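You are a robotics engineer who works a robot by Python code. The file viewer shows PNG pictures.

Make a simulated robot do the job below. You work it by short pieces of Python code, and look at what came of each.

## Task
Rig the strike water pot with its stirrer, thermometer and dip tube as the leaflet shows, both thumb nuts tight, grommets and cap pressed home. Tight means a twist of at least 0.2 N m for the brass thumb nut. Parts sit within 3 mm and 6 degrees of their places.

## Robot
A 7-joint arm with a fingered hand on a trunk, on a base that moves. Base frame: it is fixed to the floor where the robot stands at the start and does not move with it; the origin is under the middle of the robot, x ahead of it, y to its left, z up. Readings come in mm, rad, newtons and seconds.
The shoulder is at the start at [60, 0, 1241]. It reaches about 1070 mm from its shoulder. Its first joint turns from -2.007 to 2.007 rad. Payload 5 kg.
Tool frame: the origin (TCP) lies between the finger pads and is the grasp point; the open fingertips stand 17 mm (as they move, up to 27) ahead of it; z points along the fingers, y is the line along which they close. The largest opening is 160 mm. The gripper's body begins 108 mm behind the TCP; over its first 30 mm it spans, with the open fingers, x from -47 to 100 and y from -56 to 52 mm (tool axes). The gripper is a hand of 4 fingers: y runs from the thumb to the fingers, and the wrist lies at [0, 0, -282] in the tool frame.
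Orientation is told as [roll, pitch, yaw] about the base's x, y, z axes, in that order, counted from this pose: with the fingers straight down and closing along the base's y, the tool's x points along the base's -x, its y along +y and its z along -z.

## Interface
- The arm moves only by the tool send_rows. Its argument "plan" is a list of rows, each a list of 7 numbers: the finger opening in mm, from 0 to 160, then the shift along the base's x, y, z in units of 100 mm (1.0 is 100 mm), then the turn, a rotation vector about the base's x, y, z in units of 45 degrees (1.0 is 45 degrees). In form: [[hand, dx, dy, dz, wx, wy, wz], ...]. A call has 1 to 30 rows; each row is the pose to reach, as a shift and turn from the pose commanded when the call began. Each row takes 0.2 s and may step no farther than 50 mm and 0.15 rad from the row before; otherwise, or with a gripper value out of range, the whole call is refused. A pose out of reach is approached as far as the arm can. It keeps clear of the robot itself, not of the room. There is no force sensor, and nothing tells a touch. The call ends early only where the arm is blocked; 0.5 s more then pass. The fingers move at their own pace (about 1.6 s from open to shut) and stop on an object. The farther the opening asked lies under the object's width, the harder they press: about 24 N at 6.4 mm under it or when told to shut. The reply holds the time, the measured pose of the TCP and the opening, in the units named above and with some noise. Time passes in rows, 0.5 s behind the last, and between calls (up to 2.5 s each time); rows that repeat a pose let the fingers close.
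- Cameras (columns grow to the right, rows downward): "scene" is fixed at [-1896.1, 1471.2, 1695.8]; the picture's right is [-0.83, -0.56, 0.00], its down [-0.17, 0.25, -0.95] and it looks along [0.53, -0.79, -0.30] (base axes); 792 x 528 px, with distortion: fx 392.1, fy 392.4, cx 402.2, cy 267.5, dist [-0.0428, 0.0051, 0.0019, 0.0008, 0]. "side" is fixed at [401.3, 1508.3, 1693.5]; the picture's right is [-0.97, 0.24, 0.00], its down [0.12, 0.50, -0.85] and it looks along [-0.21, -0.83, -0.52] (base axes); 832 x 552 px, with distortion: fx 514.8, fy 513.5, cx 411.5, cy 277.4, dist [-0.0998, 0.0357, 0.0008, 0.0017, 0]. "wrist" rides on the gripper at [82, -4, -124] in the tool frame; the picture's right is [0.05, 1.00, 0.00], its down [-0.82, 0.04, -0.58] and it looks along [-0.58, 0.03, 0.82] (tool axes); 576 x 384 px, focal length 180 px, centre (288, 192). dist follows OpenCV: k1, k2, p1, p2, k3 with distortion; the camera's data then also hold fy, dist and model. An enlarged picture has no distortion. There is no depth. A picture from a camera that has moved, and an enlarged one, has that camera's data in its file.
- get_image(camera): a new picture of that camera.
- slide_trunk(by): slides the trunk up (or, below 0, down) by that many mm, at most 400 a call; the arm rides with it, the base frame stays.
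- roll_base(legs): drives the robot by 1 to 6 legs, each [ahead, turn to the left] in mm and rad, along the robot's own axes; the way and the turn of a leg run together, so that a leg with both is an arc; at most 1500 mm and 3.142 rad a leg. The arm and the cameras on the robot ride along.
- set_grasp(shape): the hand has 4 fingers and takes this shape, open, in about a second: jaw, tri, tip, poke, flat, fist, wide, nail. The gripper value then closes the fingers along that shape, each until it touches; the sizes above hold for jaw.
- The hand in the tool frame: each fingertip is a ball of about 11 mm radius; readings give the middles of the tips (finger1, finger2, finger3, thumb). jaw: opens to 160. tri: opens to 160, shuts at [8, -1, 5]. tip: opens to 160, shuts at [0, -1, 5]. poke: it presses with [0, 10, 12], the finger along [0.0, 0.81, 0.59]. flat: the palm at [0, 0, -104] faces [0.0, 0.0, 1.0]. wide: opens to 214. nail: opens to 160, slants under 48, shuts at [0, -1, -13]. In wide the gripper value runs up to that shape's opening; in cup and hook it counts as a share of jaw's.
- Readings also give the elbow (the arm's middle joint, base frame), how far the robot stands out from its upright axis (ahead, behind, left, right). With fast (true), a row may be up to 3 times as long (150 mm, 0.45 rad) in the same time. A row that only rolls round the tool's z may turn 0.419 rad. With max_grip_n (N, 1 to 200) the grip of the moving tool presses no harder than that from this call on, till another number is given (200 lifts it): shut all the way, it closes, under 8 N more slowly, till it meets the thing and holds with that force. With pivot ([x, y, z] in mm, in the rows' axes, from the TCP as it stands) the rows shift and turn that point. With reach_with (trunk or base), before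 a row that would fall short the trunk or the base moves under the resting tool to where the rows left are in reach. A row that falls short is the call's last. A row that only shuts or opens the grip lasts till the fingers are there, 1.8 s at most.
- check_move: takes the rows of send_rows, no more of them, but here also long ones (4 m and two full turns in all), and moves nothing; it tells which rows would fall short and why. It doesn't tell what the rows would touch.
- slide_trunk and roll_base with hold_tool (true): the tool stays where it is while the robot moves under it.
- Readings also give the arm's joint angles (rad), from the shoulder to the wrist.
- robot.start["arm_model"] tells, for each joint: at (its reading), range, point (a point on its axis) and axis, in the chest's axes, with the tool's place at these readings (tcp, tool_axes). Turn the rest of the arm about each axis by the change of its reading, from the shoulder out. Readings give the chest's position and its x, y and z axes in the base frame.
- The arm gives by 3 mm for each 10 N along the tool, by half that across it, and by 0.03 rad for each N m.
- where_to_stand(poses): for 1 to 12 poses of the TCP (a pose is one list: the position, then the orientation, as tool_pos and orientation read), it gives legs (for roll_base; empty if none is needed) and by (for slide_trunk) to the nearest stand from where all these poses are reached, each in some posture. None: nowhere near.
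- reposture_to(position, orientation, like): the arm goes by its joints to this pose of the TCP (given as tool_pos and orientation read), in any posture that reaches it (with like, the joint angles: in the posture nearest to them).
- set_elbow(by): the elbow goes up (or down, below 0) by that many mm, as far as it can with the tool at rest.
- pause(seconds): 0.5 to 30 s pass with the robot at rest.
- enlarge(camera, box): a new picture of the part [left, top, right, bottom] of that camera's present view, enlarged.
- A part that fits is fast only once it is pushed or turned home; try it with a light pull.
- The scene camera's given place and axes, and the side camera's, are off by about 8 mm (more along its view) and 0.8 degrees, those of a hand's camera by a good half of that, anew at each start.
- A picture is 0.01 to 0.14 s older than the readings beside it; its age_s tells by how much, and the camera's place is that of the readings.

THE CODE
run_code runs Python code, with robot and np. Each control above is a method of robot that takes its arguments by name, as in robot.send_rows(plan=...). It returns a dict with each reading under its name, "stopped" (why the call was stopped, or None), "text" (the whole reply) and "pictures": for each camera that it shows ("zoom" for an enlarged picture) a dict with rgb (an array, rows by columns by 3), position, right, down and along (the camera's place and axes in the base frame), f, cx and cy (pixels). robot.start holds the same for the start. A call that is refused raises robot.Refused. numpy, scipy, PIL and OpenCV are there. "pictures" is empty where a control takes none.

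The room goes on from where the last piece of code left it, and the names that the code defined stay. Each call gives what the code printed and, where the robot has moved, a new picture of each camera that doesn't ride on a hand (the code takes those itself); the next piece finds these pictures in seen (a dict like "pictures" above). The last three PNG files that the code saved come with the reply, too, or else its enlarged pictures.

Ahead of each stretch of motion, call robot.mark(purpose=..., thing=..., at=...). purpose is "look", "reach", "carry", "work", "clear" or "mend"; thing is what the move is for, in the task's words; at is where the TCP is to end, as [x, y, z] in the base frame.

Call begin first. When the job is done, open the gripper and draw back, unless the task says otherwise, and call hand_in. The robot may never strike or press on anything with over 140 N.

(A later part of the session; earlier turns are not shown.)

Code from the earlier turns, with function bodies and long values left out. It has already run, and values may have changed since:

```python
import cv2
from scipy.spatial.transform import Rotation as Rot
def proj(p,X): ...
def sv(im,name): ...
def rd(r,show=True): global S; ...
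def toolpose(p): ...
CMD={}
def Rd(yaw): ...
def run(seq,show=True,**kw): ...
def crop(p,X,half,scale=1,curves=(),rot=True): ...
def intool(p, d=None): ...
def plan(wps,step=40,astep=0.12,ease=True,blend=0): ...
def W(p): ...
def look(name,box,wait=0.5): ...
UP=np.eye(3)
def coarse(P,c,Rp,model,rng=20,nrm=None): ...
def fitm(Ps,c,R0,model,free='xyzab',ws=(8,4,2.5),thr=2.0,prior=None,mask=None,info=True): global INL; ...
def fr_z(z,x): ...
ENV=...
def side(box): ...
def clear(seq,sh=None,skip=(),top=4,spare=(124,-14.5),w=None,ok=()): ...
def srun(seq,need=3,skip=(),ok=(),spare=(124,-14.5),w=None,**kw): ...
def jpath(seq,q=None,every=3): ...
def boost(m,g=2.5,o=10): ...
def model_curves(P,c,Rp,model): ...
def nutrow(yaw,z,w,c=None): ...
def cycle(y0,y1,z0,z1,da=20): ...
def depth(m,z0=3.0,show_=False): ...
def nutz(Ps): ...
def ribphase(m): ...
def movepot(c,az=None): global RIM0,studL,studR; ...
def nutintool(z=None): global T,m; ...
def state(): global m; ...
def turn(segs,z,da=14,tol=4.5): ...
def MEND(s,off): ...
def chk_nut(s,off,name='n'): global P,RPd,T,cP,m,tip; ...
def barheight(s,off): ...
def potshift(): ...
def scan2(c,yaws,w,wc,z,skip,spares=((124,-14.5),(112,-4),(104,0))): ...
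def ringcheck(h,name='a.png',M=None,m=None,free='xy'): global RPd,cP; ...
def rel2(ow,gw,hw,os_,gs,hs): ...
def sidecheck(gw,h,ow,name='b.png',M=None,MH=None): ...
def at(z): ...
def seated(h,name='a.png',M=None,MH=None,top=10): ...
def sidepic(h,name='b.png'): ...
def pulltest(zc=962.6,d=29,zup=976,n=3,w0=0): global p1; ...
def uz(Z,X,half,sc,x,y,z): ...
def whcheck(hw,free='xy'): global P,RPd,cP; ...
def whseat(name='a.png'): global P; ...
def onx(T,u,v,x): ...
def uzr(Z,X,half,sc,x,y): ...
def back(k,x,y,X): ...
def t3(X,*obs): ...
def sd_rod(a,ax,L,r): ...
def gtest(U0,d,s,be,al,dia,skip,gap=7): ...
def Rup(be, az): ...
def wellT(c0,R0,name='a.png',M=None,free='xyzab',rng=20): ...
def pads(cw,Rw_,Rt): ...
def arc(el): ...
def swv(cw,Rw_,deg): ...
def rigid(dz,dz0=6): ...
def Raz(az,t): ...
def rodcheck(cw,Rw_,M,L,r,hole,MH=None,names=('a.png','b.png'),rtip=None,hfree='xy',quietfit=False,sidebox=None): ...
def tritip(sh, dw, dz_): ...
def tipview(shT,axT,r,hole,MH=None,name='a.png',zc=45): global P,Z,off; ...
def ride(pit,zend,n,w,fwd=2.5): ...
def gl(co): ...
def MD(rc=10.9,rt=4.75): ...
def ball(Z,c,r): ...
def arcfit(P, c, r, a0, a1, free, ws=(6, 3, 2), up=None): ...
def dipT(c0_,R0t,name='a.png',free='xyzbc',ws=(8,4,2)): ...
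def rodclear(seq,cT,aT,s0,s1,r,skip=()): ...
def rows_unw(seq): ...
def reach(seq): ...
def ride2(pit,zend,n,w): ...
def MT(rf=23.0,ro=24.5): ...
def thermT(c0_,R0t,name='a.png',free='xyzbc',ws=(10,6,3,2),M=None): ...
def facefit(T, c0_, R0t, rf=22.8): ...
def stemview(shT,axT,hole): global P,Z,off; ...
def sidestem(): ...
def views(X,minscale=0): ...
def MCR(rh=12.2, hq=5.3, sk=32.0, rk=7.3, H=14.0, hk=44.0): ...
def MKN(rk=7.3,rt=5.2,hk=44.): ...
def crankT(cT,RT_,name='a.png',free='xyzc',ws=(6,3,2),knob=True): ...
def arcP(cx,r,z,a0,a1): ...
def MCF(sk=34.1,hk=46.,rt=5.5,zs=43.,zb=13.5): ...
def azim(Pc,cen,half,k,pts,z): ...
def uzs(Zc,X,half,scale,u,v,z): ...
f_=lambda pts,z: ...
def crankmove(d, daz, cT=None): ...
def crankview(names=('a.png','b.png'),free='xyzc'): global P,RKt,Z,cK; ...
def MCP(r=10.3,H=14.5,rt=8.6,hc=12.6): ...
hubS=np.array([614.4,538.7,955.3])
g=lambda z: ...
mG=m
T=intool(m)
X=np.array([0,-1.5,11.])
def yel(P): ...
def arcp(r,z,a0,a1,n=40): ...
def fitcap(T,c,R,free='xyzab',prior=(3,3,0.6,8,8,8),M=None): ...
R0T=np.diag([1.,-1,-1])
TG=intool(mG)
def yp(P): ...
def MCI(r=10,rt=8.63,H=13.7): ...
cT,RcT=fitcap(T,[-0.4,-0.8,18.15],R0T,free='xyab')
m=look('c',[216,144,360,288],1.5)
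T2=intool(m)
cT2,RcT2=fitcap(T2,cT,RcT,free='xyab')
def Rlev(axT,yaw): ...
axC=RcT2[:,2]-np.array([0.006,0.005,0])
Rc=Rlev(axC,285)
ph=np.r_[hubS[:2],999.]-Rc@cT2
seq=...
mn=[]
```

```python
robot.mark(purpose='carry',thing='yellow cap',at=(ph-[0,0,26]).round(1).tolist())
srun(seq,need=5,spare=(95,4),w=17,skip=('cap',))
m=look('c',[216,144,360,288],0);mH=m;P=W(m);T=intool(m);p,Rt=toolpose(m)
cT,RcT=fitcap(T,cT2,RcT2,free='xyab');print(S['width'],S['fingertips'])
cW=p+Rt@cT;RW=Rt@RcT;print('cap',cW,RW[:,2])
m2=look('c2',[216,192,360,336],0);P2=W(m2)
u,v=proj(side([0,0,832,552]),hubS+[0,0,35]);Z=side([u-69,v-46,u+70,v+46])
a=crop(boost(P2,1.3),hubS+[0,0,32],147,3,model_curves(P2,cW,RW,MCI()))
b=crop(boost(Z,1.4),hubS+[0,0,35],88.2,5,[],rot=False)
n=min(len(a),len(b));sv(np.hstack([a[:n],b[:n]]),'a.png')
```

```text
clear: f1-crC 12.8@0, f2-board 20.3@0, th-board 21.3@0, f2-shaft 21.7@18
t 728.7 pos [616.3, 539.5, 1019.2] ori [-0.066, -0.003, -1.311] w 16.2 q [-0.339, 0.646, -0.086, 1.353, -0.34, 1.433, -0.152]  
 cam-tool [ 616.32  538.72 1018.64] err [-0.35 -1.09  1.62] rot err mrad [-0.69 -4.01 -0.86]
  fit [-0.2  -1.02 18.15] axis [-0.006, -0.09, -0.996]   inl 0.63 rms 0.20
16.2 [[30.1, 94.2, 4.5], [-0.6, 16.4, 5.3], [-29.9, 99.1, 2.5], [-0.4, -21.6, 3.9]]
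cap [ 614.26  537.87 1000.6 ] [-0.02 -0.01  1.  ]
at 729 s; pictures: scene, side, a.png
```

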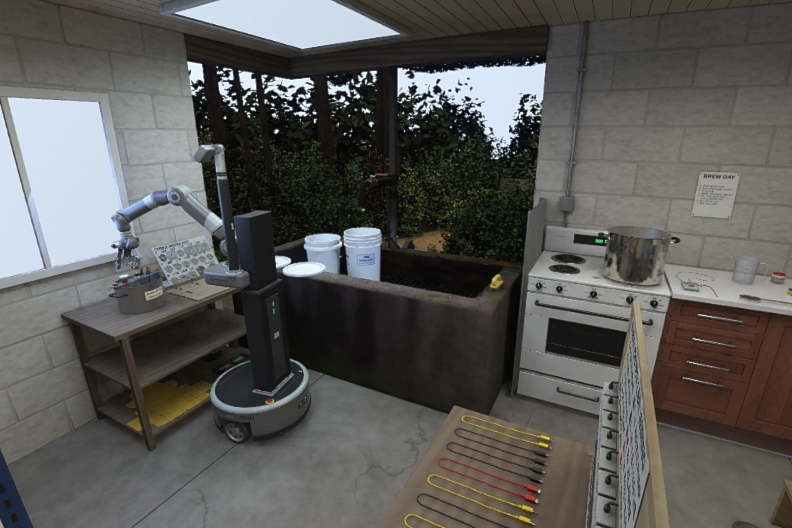

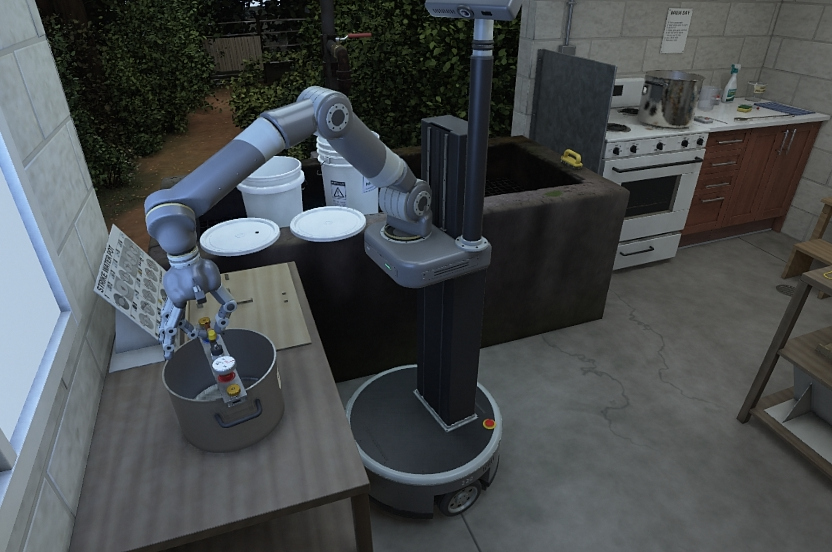

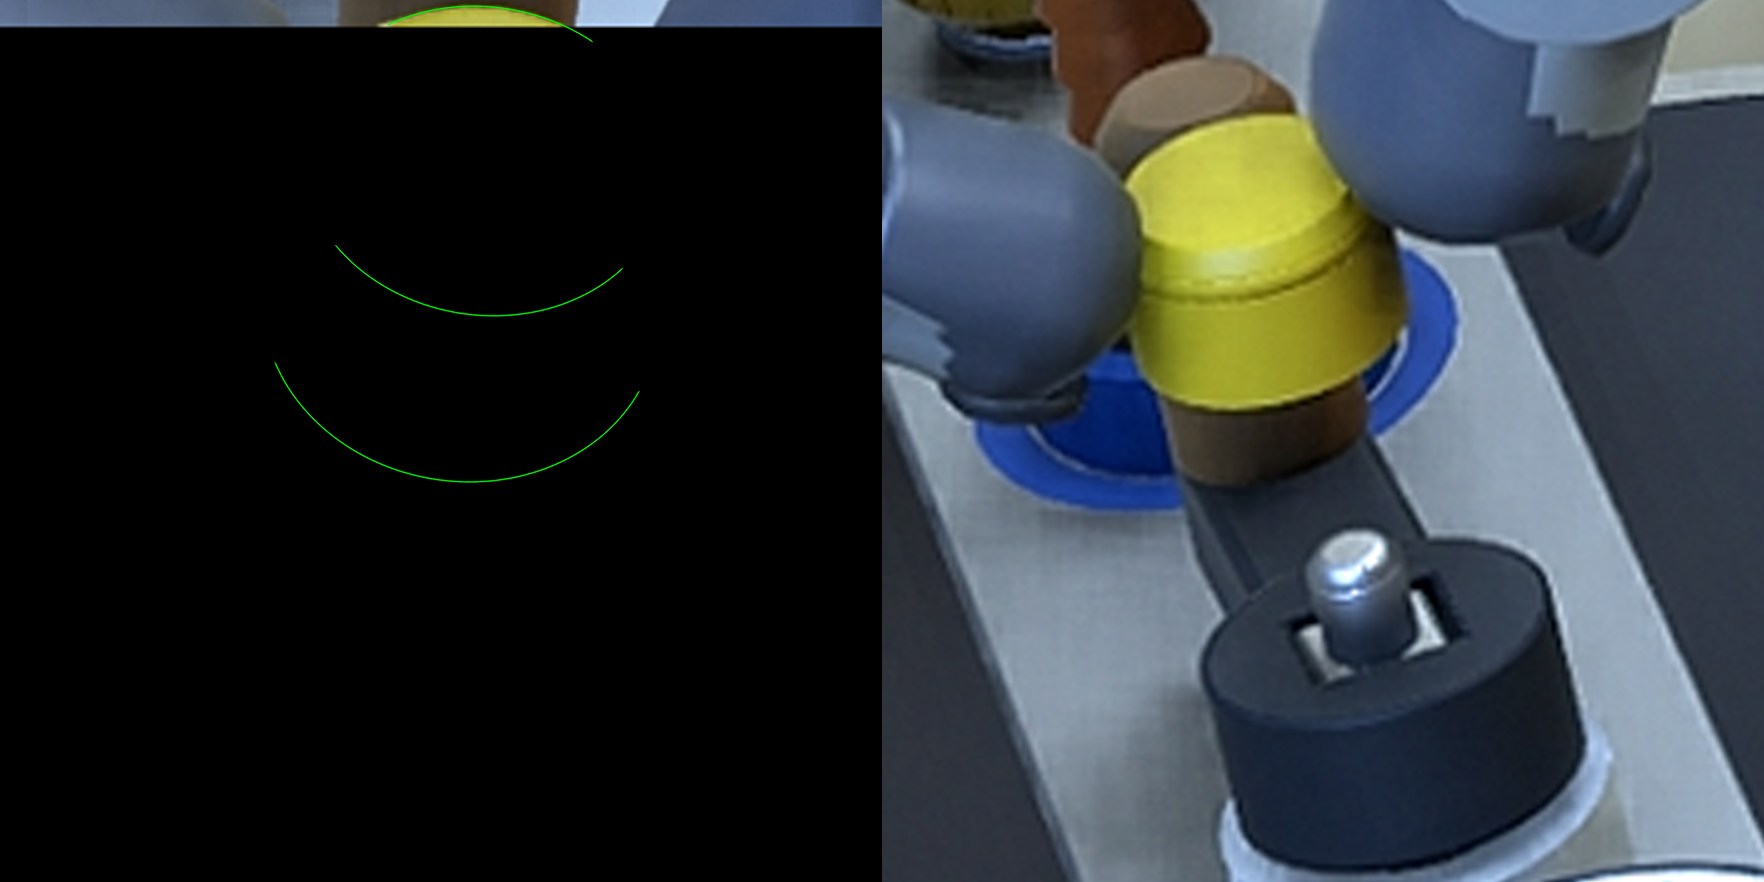

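```python
m=look('c',[216,96,360,240],0);mH=m;P=W(m);T=intool(m);p,Rt=toolpose(m)
cT,RcT=fitcap(T,cT,RcT,free='xyab');cW=p+Rt@cT;RW=Rt@RcT;print('cap',cW,RW[:,2].round(4))
tipW=np.r_[hubS[:2],980.5]
MT=[('c',0,2.5,'all'),('s',-8,-2,3.5)]
MRg=[('c',0,14.45,'near'),('c',-10,14.45,'near')]
hW,_=fitm(P,coarse(P,np.array([614.5,538.6,955.3]),UP,MRg,14),UP,MRg,free='xy',ws=(4,3,2))
tipW=np.r_[hW[:2],980.5]
a=crop(boost(P,1.3),hubS+[0,0,32],147,3,model_curves(P,cW,RW,MCI())+model_curves(P,hW,UP,MRg)+model_curves(P,tipW,UP,MT))
a2=crop(boost(P,1.3),tipW,55,8,[])
n=min(len(a),len(a2));sv(np.hstack([a[:n],a2[:n]]),'a.png')
MRs=[('c',0,14.45,'near'),('s',-9,-1,14.45)]
hS,_=fitm(Z,np.array([615.06,538.4,955.3]),UP,MRs,free='xy',ws=(4,3,2));off=hS-hW;print(off)
b=crop(boost(Z,1.4),hubS+[0,0,32],110,4,model_curves(Z,hS,UP,MRs)+model_curves(Z,tipW+off,UP,MT)+model_curves(Z,cW+off,RW,MCI()),rot=False)
b2=crop(boost(Z,1.4),tipW+off,36.7,12,model_curves(Z,tipW+off,UP,MT),rot=False)
n=min(len(b),len(b2));sv(np.hstack([b[:n],b2[:n]]),'b.png')
```

```text
fit [-0.23 -0.99 18.15] axis [-0.005, -0.093, -0.996]   inl 0.54 rms 0.21
cap [ 614.3   537.85 1000.6 ] [-0.03 -0.01  1.  ]
  fit [613.55 535.14 955.3 ] axis [0.0, 0.0, 1.0]   inl 0.24 rms 0.58
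  fit [614.57 538.66 955.3 ] axis [0.0, 0.0, 1.0]   inl 0.83 rms 0.23
[1.02 3.53 0.  ]
at 729 s; pictures: a.png, b.png
```

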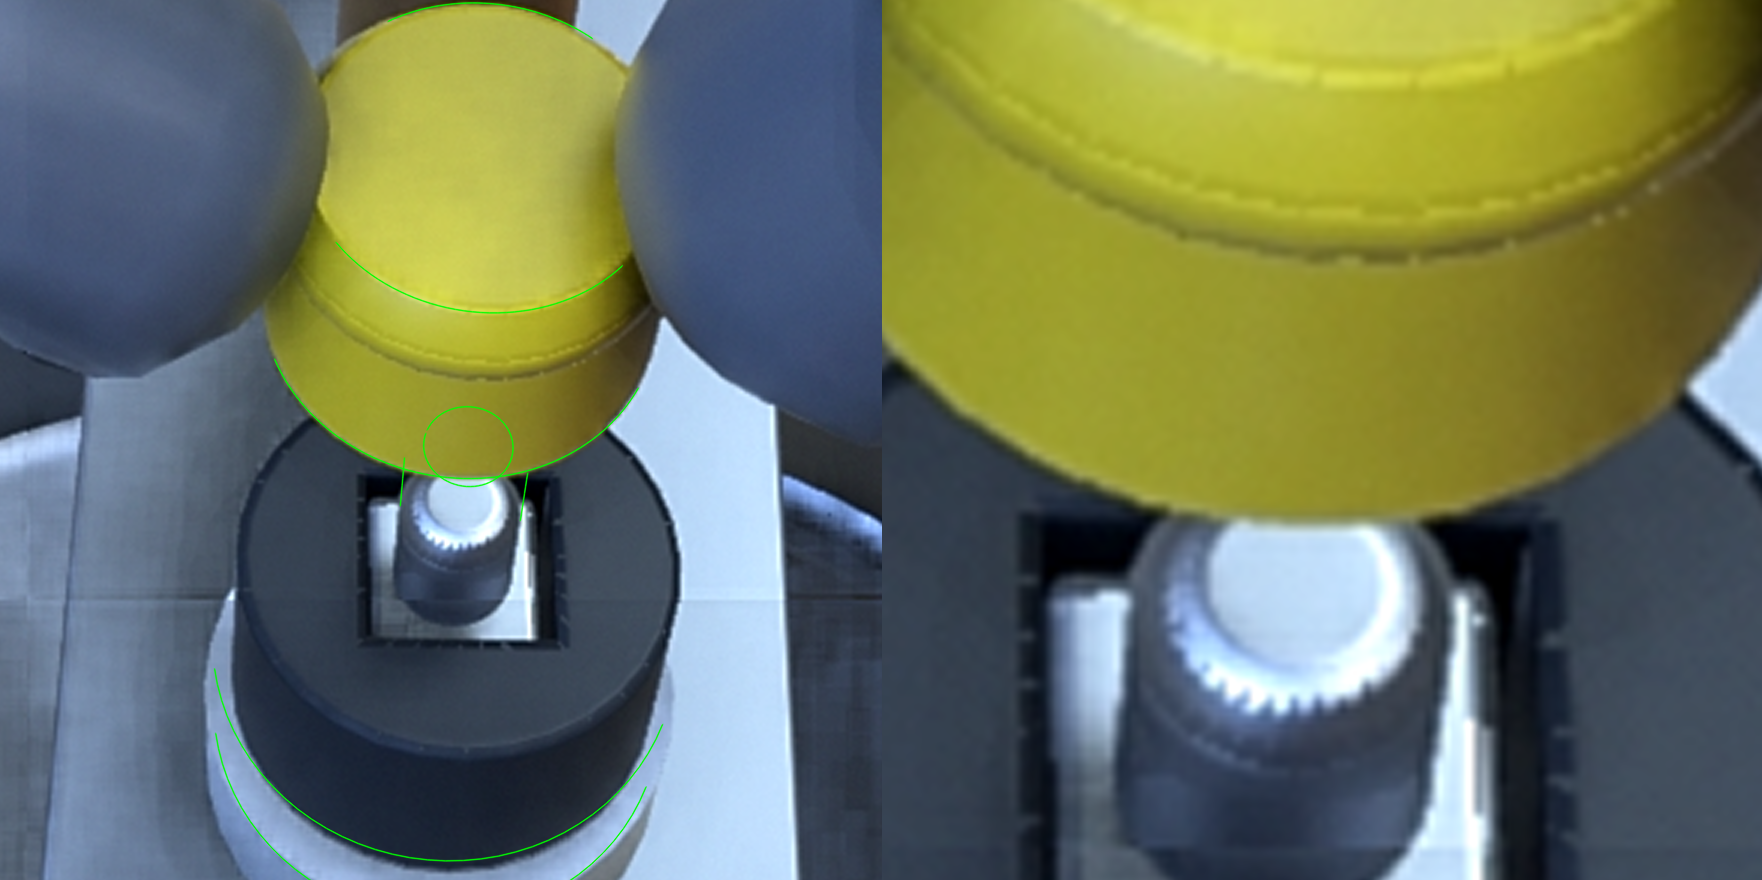

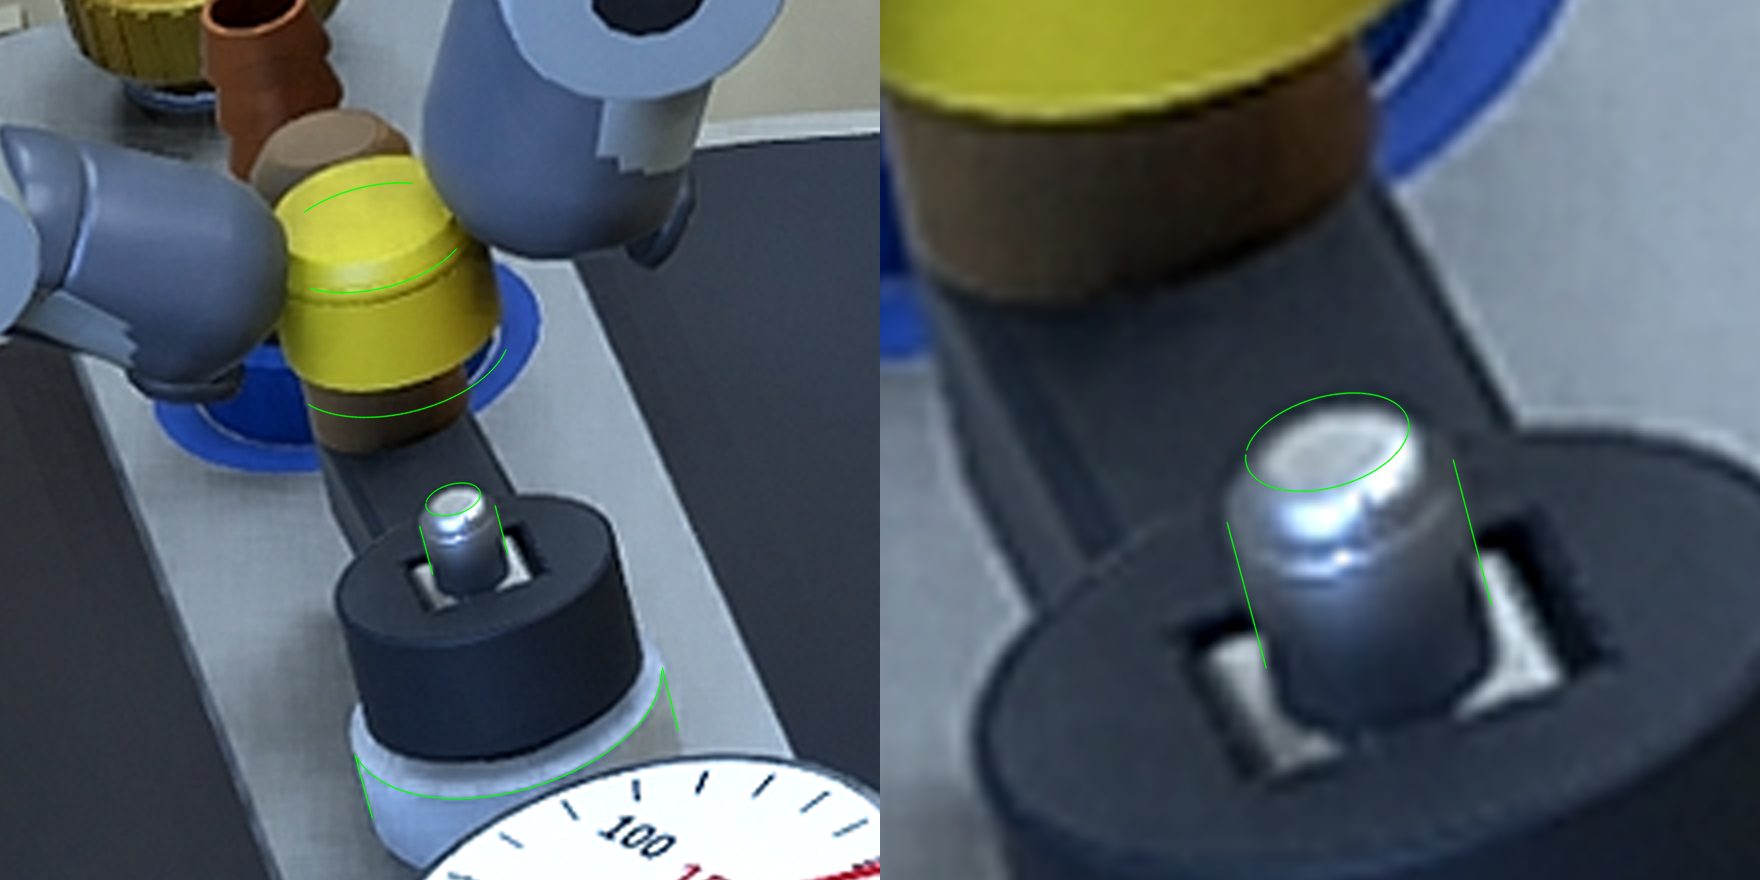

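```python
MT=[('c',0,2.15,'all'),('s',-8,-2.8,3.32)]
tW,_=fitm(P,np.array([613.3,538.7,980.3]),UP,MT,free='xy',ws=(4,3,2))
tS,_=fitm(Z,np.array([614.57,538.66,980.3]),UP,MT,free='xy',ws=(3,2))
MCs=[arcp(8.5,13.7,-60,60),arcp(8.5,13.7,140,220),arcp(10,0,-80,80,60),('s',0.5,5,10)]
cS,RS_=fitm(yp(Z),cW+tS-tW,RW,MCs,free='xy',ws=(8,5,3,2))
cS2,RS2=fitm(yp(Z),cS,RW,MCs,free='xyab',ws=(3,2))
def rel(cW,tW,cS,tS,P,Z):
    # cap minus tip, from the two lines of sight
    A=[];b=[]
    for c,t,Q in((cW,tW,P),(cS,tS,Z)):
        a=c-np.asarray(Q['position']);a/=np.linalg.norm(a);M=np.eye(3)-np.outer(a,a);A.append(M);b.append(M@(c-t))
    return np.linalg.lstsq(np.vstack(A),np.concatenate(b),rcond=None)[0]
print('wrist',cW-tW,'side',cS-tS,cS2-tS,'both',rel(cW,tW,cS,tS,P,Z))
a2=crop(boost(P,1.3),tW,55,8,model_curves(P,tW,UP,MT+[('c',-9.5,3.32,'near')]))
b=crop(boost(Z,1.4),tS+[0,0,14],73.4,6,model_curves(Z,tS,UP,MT)+model_curves(Z,cS,RW,MCs),rot=False)
n=min(len(b),len(a2));sv(np.hstack([a2[:n],b[:n]]),'a.png')
```

```text
fit [613.07 539.21 980.3 ] axis [0.0, 0.0, 1.0]   inl 0.41 rms 0.27
  fit [614.43 539.09 980.3 ] axis [0.0, 0.0, 1.0]   inl 0.65 rms 0.21
  fit [ 616.59  536.97 1000.6 ] axis [-0.026, -0.007, 1.0]   inl 0.50 rms 0.34
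  fit [ 616.69  536.67 1000.6 ] axis [-0.053, 0.015, 0.998]   inl 0.69 rms 0.20
wrist [ 1.23 -1.36 20.3 ] side [ 2.17 -2.12 20.3 ] [ 2.26 -2.42 20.3 ] both [ 1.45 -0.63 21.42]
at 729 s; pictures: a.png
```

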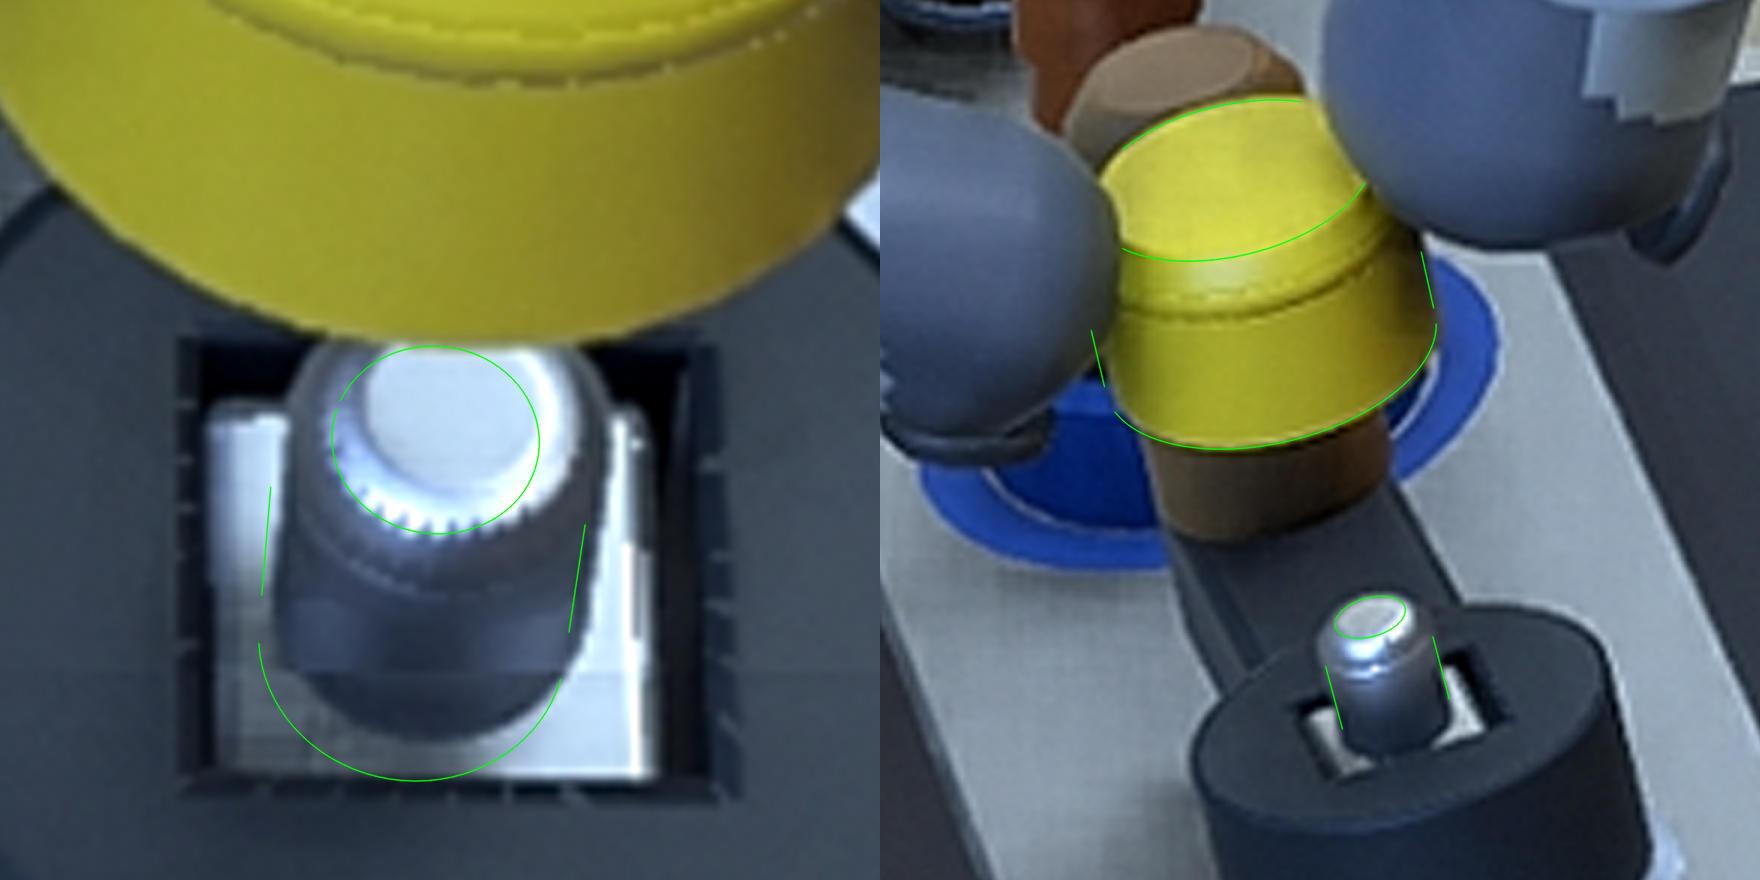

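```python
MT=[('c',0,1.85,'near'),('s',-8,-2.8,3.4)]
MTw=[('s',-8,-3,3.4),('c',-9.5,3.4,'near')]
t0=tW+np.array([-0.1,-1.1,0])
tW,_=fitm(P,t0,UP,MTw,free='xy',ws=(3,2))
tS,_=fitm(Z,np.array([614.5,538.7,980.3]),UP,[('s',-8,-2.8,3.4),('c',-9.5,3.4,'near')],free='xy',ws=(3,2))
MCs=[arcp(8.55,13.7,-60,60),arcp(8.55,13.7,150,210),arcp(10,0,-80,80,60),arcp(10,10.2,-55,55)]
cS,RS_=fitm(yp(Z),cS,RS2,MCs[:3],free='xyab',ws=(3,2))
print('wrist',cW-tW,'side',cS-tS,'both',rel(cW,tW,cS,tS,P,Z))
MTd=[('c',0,1.85,'all'),('s',-8,-2.8,3.4),('c',-9.5,3.4,'near')]
a2=crop(boost(P,1.3),tW,55,8,model_curves(P,tW,UP,MTd))
b=crop(boost(Z,1.4),tS+[0,0,14],73.4,6,model_curves(Z,tS,UP,MTd)+model_curves(Z,cS,RS_,MCs),rot=False)
n=min(len(b),len(a2));sv(np.hstack([a2[:n],b[:n]]),'a.png')
```

```text
fit [613.   538.14 980.3 ] axis [0.0, 0.0, 1.0]   inl 0.87 rms 0.16
  fit [614.74 538.05 980.3 ] axis [0.0, 0.0, 1.0]   inl 0.79 rms 0.20
  fit [ 616.56  536.66 1000.6 ] axis [-0.043, 0.016, 0.999]   inl 0.69 rms 0.19
wrist [ 1.3  -0.29 20.3 ] side [ 1.82 -1.39 20.3 ] both [ 1.26  0.55 21.7 ]
at 729 s; pictures: a.png
```

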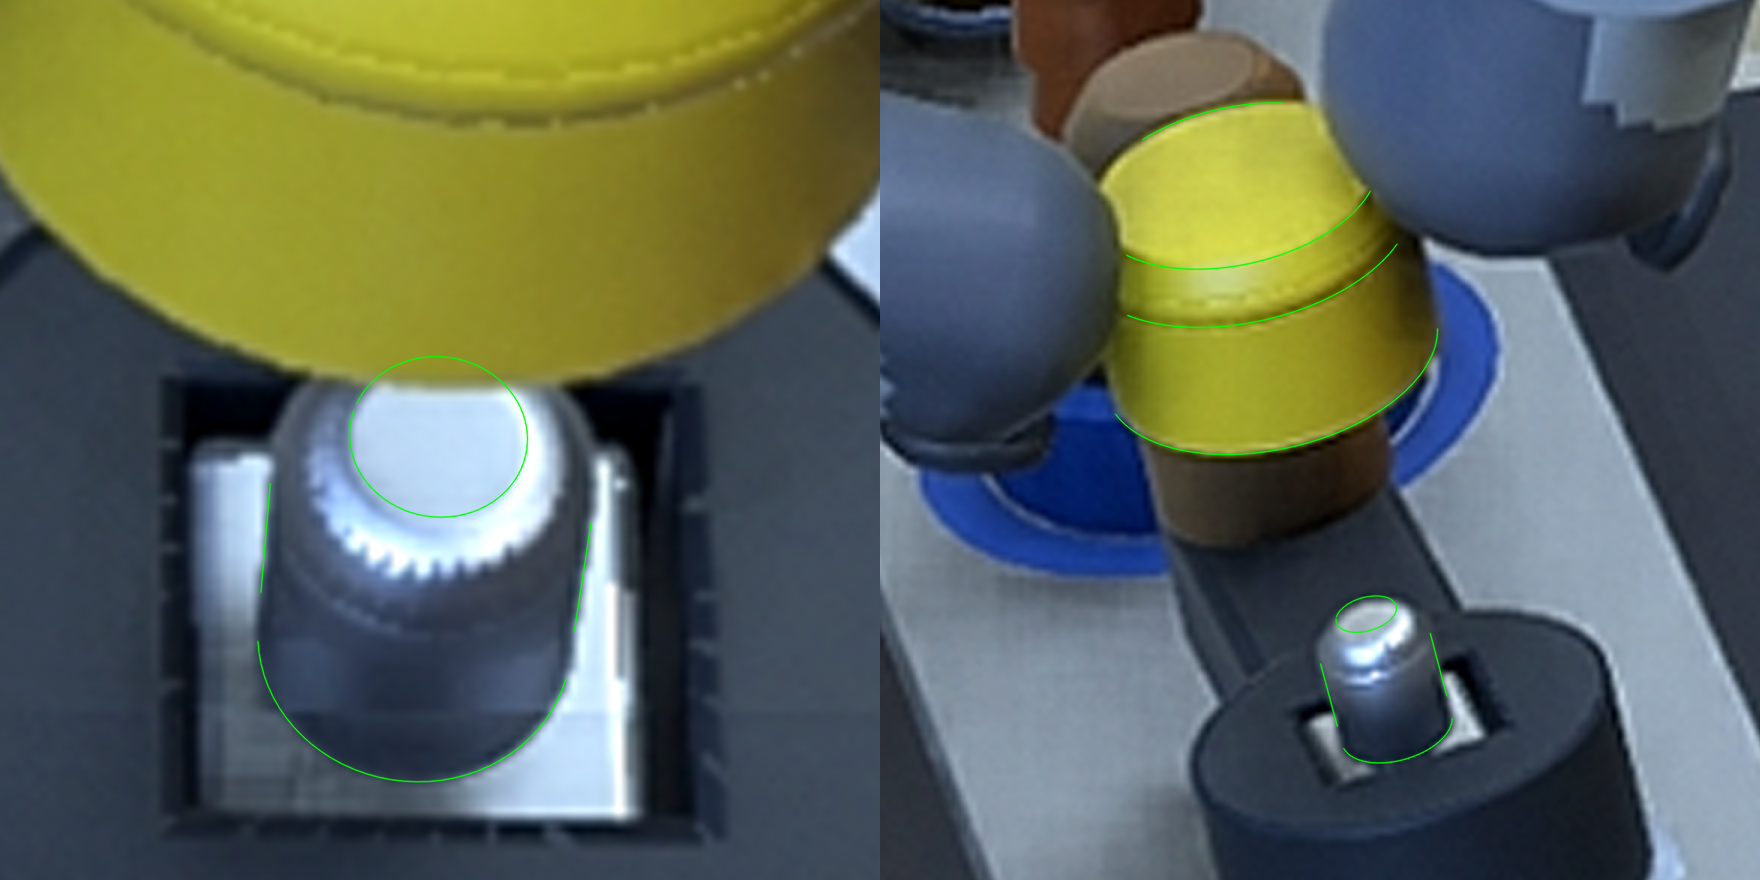

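```python
MHb=[('c',0,12.9,'near'),('s',-10,-1,12.9)]
def hubpose(Q,t):
    Rh=fr_z(np.array([np.cos(np.radians(-71.7))*0.087,np.sin(np.radians(-71.7))*0.087,1.0]),[1,0,0])
    c,_=fitm(Q,t,Rh,[('c',0,12.9,'all'),('s',-10,-1,12.9)],free='xy',ws=(5,3,2));return c,Rh
hbW,Rh=hubpose(P,tW+[0,0,-8.6]);hbS,_=hubpose(Z,tS+[0,0,-8.6]);dW=tW-hbW;dS=tS-hbS;print(dW,dS)
ax=np.array([-0.034,0.003,1.]);ax/=np.linalg.norm(ax);v=np.cross(ax,[0,0,1.])
Rc2=Rot.from_rotvec(v).as_matrix()@CMD['R']
cb=CMD['p']+CMD['R']@cT          # cap bottom in commanded terms
goal=cb+np.array([-1.3,-0.3,-18.3])
seq=plan([(goal-Rc2@cT+[0,0,7],Rc2,0),(goal-Rc2@cT,Rc2,0)],step=[7,4]);print(len(seq))
srun(seq,need=1,spare=(95,4),w=17,skip=('cap','shaft'))
def capview(name='a.png'):
    global cT,RcT,P,Z,cW,RW,cS,RS_,hbW,hbS,T,m
    m=look('c',[216,96,360,240],0);P=W(m);T=intool(m);p,Rt=toolpose(m)
    cT,RcT=fitcap(T,cT,RcT,free='xyab');cW=p+Rt@cT;RW=Rt@RcT
    Z=side(boxS)
    hbW,_=fitm(P,coarse(P,hbW,Rh,MHb,10),Rh,MHb,free='xy',ws=(4,3,2));hbS,_=fitm(Z,hbS,Rh,MHb,free='xy',ws=(4,3,2))
    tW_=hbW+dW;tS_=hbS+dS
    cS,RS_=fitm(yp(Z),cW+tS_-tW_+[0.5,-1.0,0],RW,MCs[:3],free='xyab',ws=(8,5,3,2),prior=[5,5,5,8,8,8])
    r=rel(cW,tW_,cS,tS_,P,Z)
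    print('wrist',cW-tW_,RW[:,2].round(3).tolist(),'side',cS-tS_,RS_[:,2].round(3).tolist(),'both',r,'w',S['width'])
    a=crop(boost(P,1.3),tW_+[0,0,0],147,3,model_curves(P,tW_,UP,MTd)+model_curves(P,hbW,Rh,MHb)+model_curves(P,cW,RW,MCI()))
    b=crop(boost(Z,1.4),tS_+[0,0,2],73.4,6,model_curves(Z,tS_,UP,MTd)+model_curves(Z,hbS,Rh,MHb)+model_curves(Z,cS,RS_,MCs[:3]),rot=False)
    n=min(len(b),len(a));sv(np.hstack([a[:n],b[:n]]),name);return r
u,v=proj(side([0,0,832,552]),hubS+[0,0,35]);boxS=[u-69,v-46,u+70,v+46]
r=capview()
```

```text
fit [612.97 537.44 971.7 ] axis [0.027, -0.082, 0.996]   inl 0.38 rms 0.42
  fit [614.38 538.59 971.7 ] axis [0.027, -0.082, 0.996]   inl 0.60 rms 0.27
[0.03 0.7  8.6 ] [ 0.36 -0.53  8.6 ]
5
  clear: f2-hubS 9.3@4, f2-armS 13.7@4, th-hubS 14.0@4, th-armS 18.0@4
t 730.0 pos [615.5, 537.6, 997.9] ori [-0.1, 0.01, -1.309] w 16.2 q [-0.319, 0.684, -0.073, 1.342, -0.321, 1.436, -0.173]  
 cam-tool [615.59 539.63 997.04] err [-0.39  0.17 -1.61] rot err mrad [1.85 0.17 0.51]
  fit [-0.11 -0.95 18.15] axis [-0.014, -0.089, -0.996]   inl 0.56 rms 0.27
  fit [613.18 539.32 971.86] axis [0.027, -0.082, 0.996]   inl 0.45 rms 0.42
  fit [614.25 538.89 971.7 ] axis [0.027, -0.082, 0.996]   inl 0.68 rms 0.22
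  fit [614.91 534.58 978.91] axis [0.0, 0.014, 1.0]   inl 0.85 rms 0.14
wrist [-0.33 -1.05 -1.39] [0.018, -0.02, 1.0] side [ 0.3  -3.79 -1.39] [0.0, 0.014, 1.0] both [-0.67  0.85  2.  ] w 16.2
at 730 s; pictures: scene, side, a.png
```

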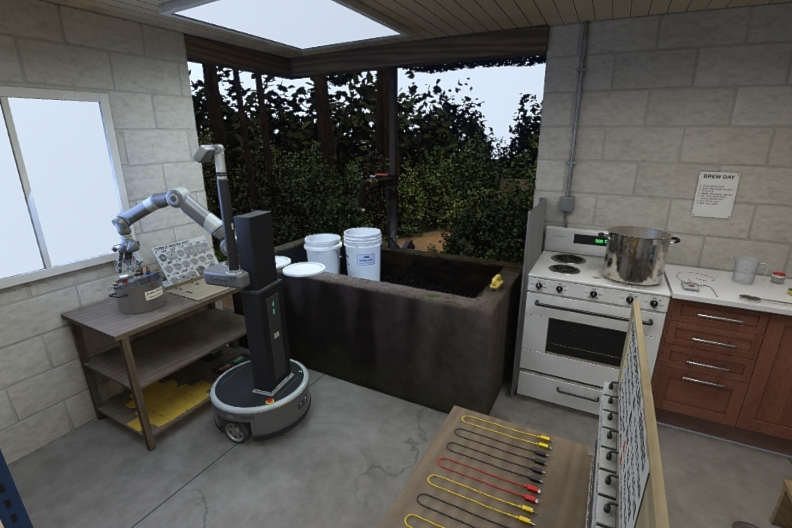

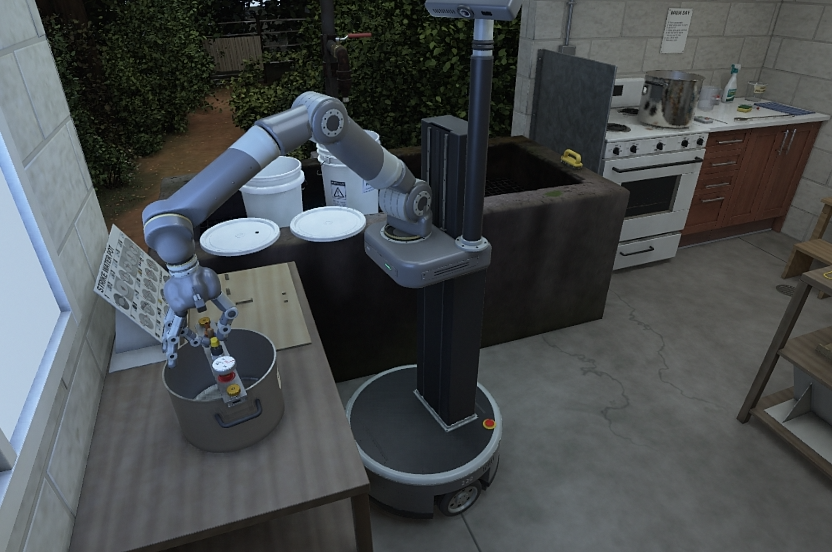

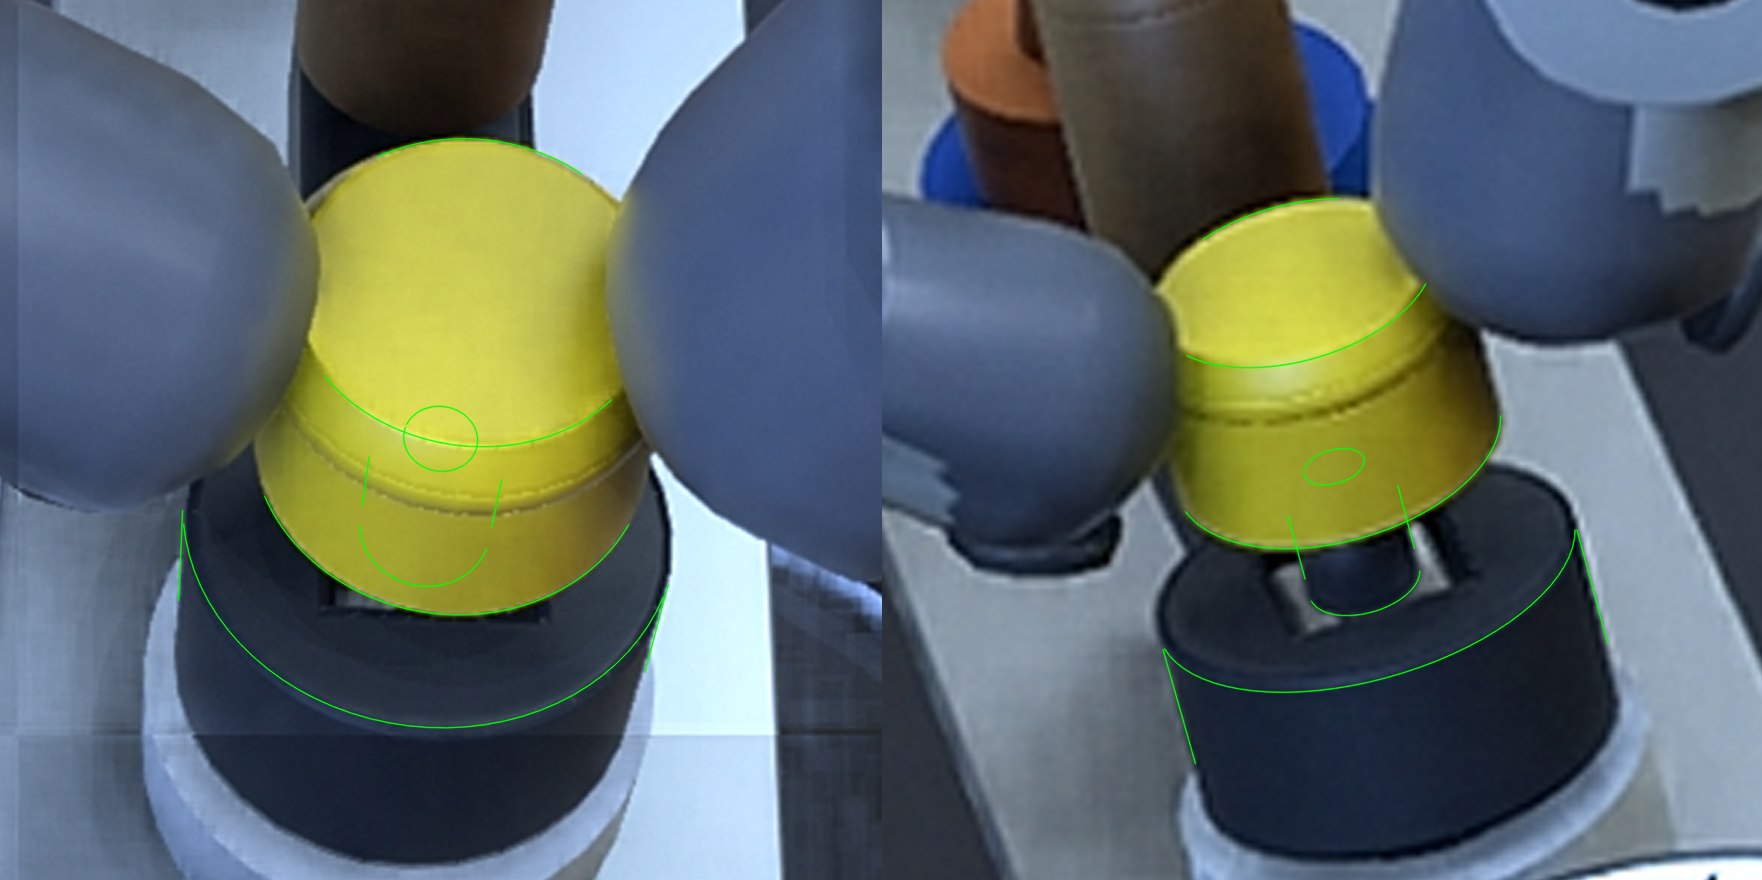

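```python
PH=W(mH)
# rectified views on the hub's top plane, before and now
def rect(Q,c,Rh,half=16,sc=24):
    n=int(2*half*sc);g_=(np.arange(n)+0.5)/sc-half
    ex=Rh@np.array([-0.966,-0.259,0]);ey=Rh@np.array([-0.259,0.966,0])
    Xg=c+g_[None,:,None]*ex+g_[:,None,None]*ey
    uv=proj(Q,Xg.reshape(-1,3)).reshape(n,n,2).astype(np.float32)-0.5
    return cv2.remap(np.asarray(Q['rgb']),uv[...,0],uv[...,1],cv2.INTER_CUBIC)
c0=tW+[0,0,-8.6];tW_=hbW+dW
A=rect(PH,c0,Rh);B=rect(P,tW_+[0,0,-8.6],Rh)
def gm(a): return (np.clip(a/110.,0,1)**0.7*255).astype(np.uint8)
for im in (A,B):
    pass
gA=cv2.GaussianBlur(cv2.cvtColor(A,cv2.COLOR_RGB2GRAY).astype(np.float32),(0,0),2);gB=cv2.GaussianBlur(cv2.cvtColor(B,cv2.COLOR_RGB2GRAY).astype(np.float32),(0,0),2)
im=np.hstack([gm(A),gm(B)]).copy()
for k in range(0,32,2):
    cv2.line(im,(0,k*24),(im.shape[1],k*24),(0,120,0) if k!=16 else (0,255,0),1)
for o in (0,768):
    for k in (10,16,22): cv2.line(im,(o+k*24,0),(o+k*24,768),(0,255,0),1)
sv(im,'a.png')
```

```text
at 730 s; pictures: a.png
```

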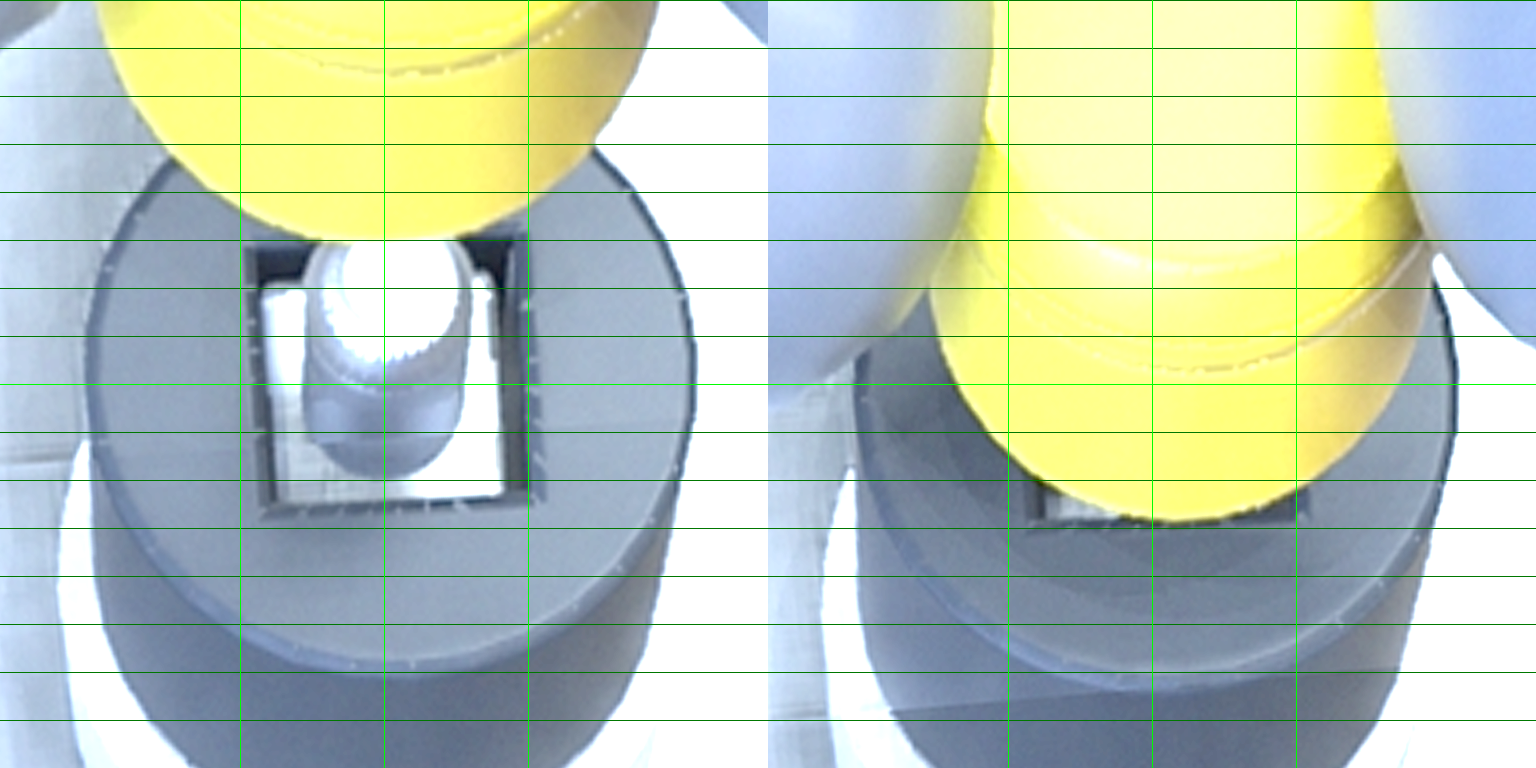

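```python
xy=CMD['p'][:2]+0.5*np.array([0.97,0.25]);z0=CMD['p'][2];R1=CMD['R']
g=lambda z:np.r_[xy,z]
run([(g(z0-0.5),R1,0),(g(z0-2),R1,0),(g(z0-3.5),R1,0),(g(z0-5),R1,0),(g(z0-6.5),R1,0)])
r=capview();print(S['fingertips'])
```

```text
t 731.3 pos [618.4, 539.2, 990.6] ori [-0.1, 0.01, -1.309] w 16.1 q [-0.318, 0.696, -0.073, 1.342, -0.316, 1.421, -0.169]  
 cam-tool [616.83 539.52 990.42] err [ 0.37 -0.06 -1.73] rot err mrad [ 2.05  0.48 -2.18]
  fit [-0.02 -0.95 18.15] axis [-0.017, -0.093, -0.995]   inl 0.67 rms 0.13
  fit [613.37 539.04 971.85] axis [0.027, -0.082, 0.996]   inl 0.39 rms 0.19
  fit [615.09 539.17 971.7 ] axis [0.027, -0.082, 0.996]   inl 0.70 rms 0.21
  fit [616.3  536.07 972.31] axis [0.012, 0.012, 1.0]   inl 0.86 rms 0.13
wrist [ 0.71 -0.77 -7.99] [0.015, -0.025, 1.0] side [ 0.85 -2.56 -7.99] [0.012, 0.012, 1.0] both [ 0.36  0.4  -5.84] w 16.1
[[30.1, 94.2, 4.5], [-0.6, 16.4, 5.3], [-29.9, 99.1, 2.5], [-0.9, -19.2, 3.1]]
at 731 s; pictures: scene, side, a.png
```

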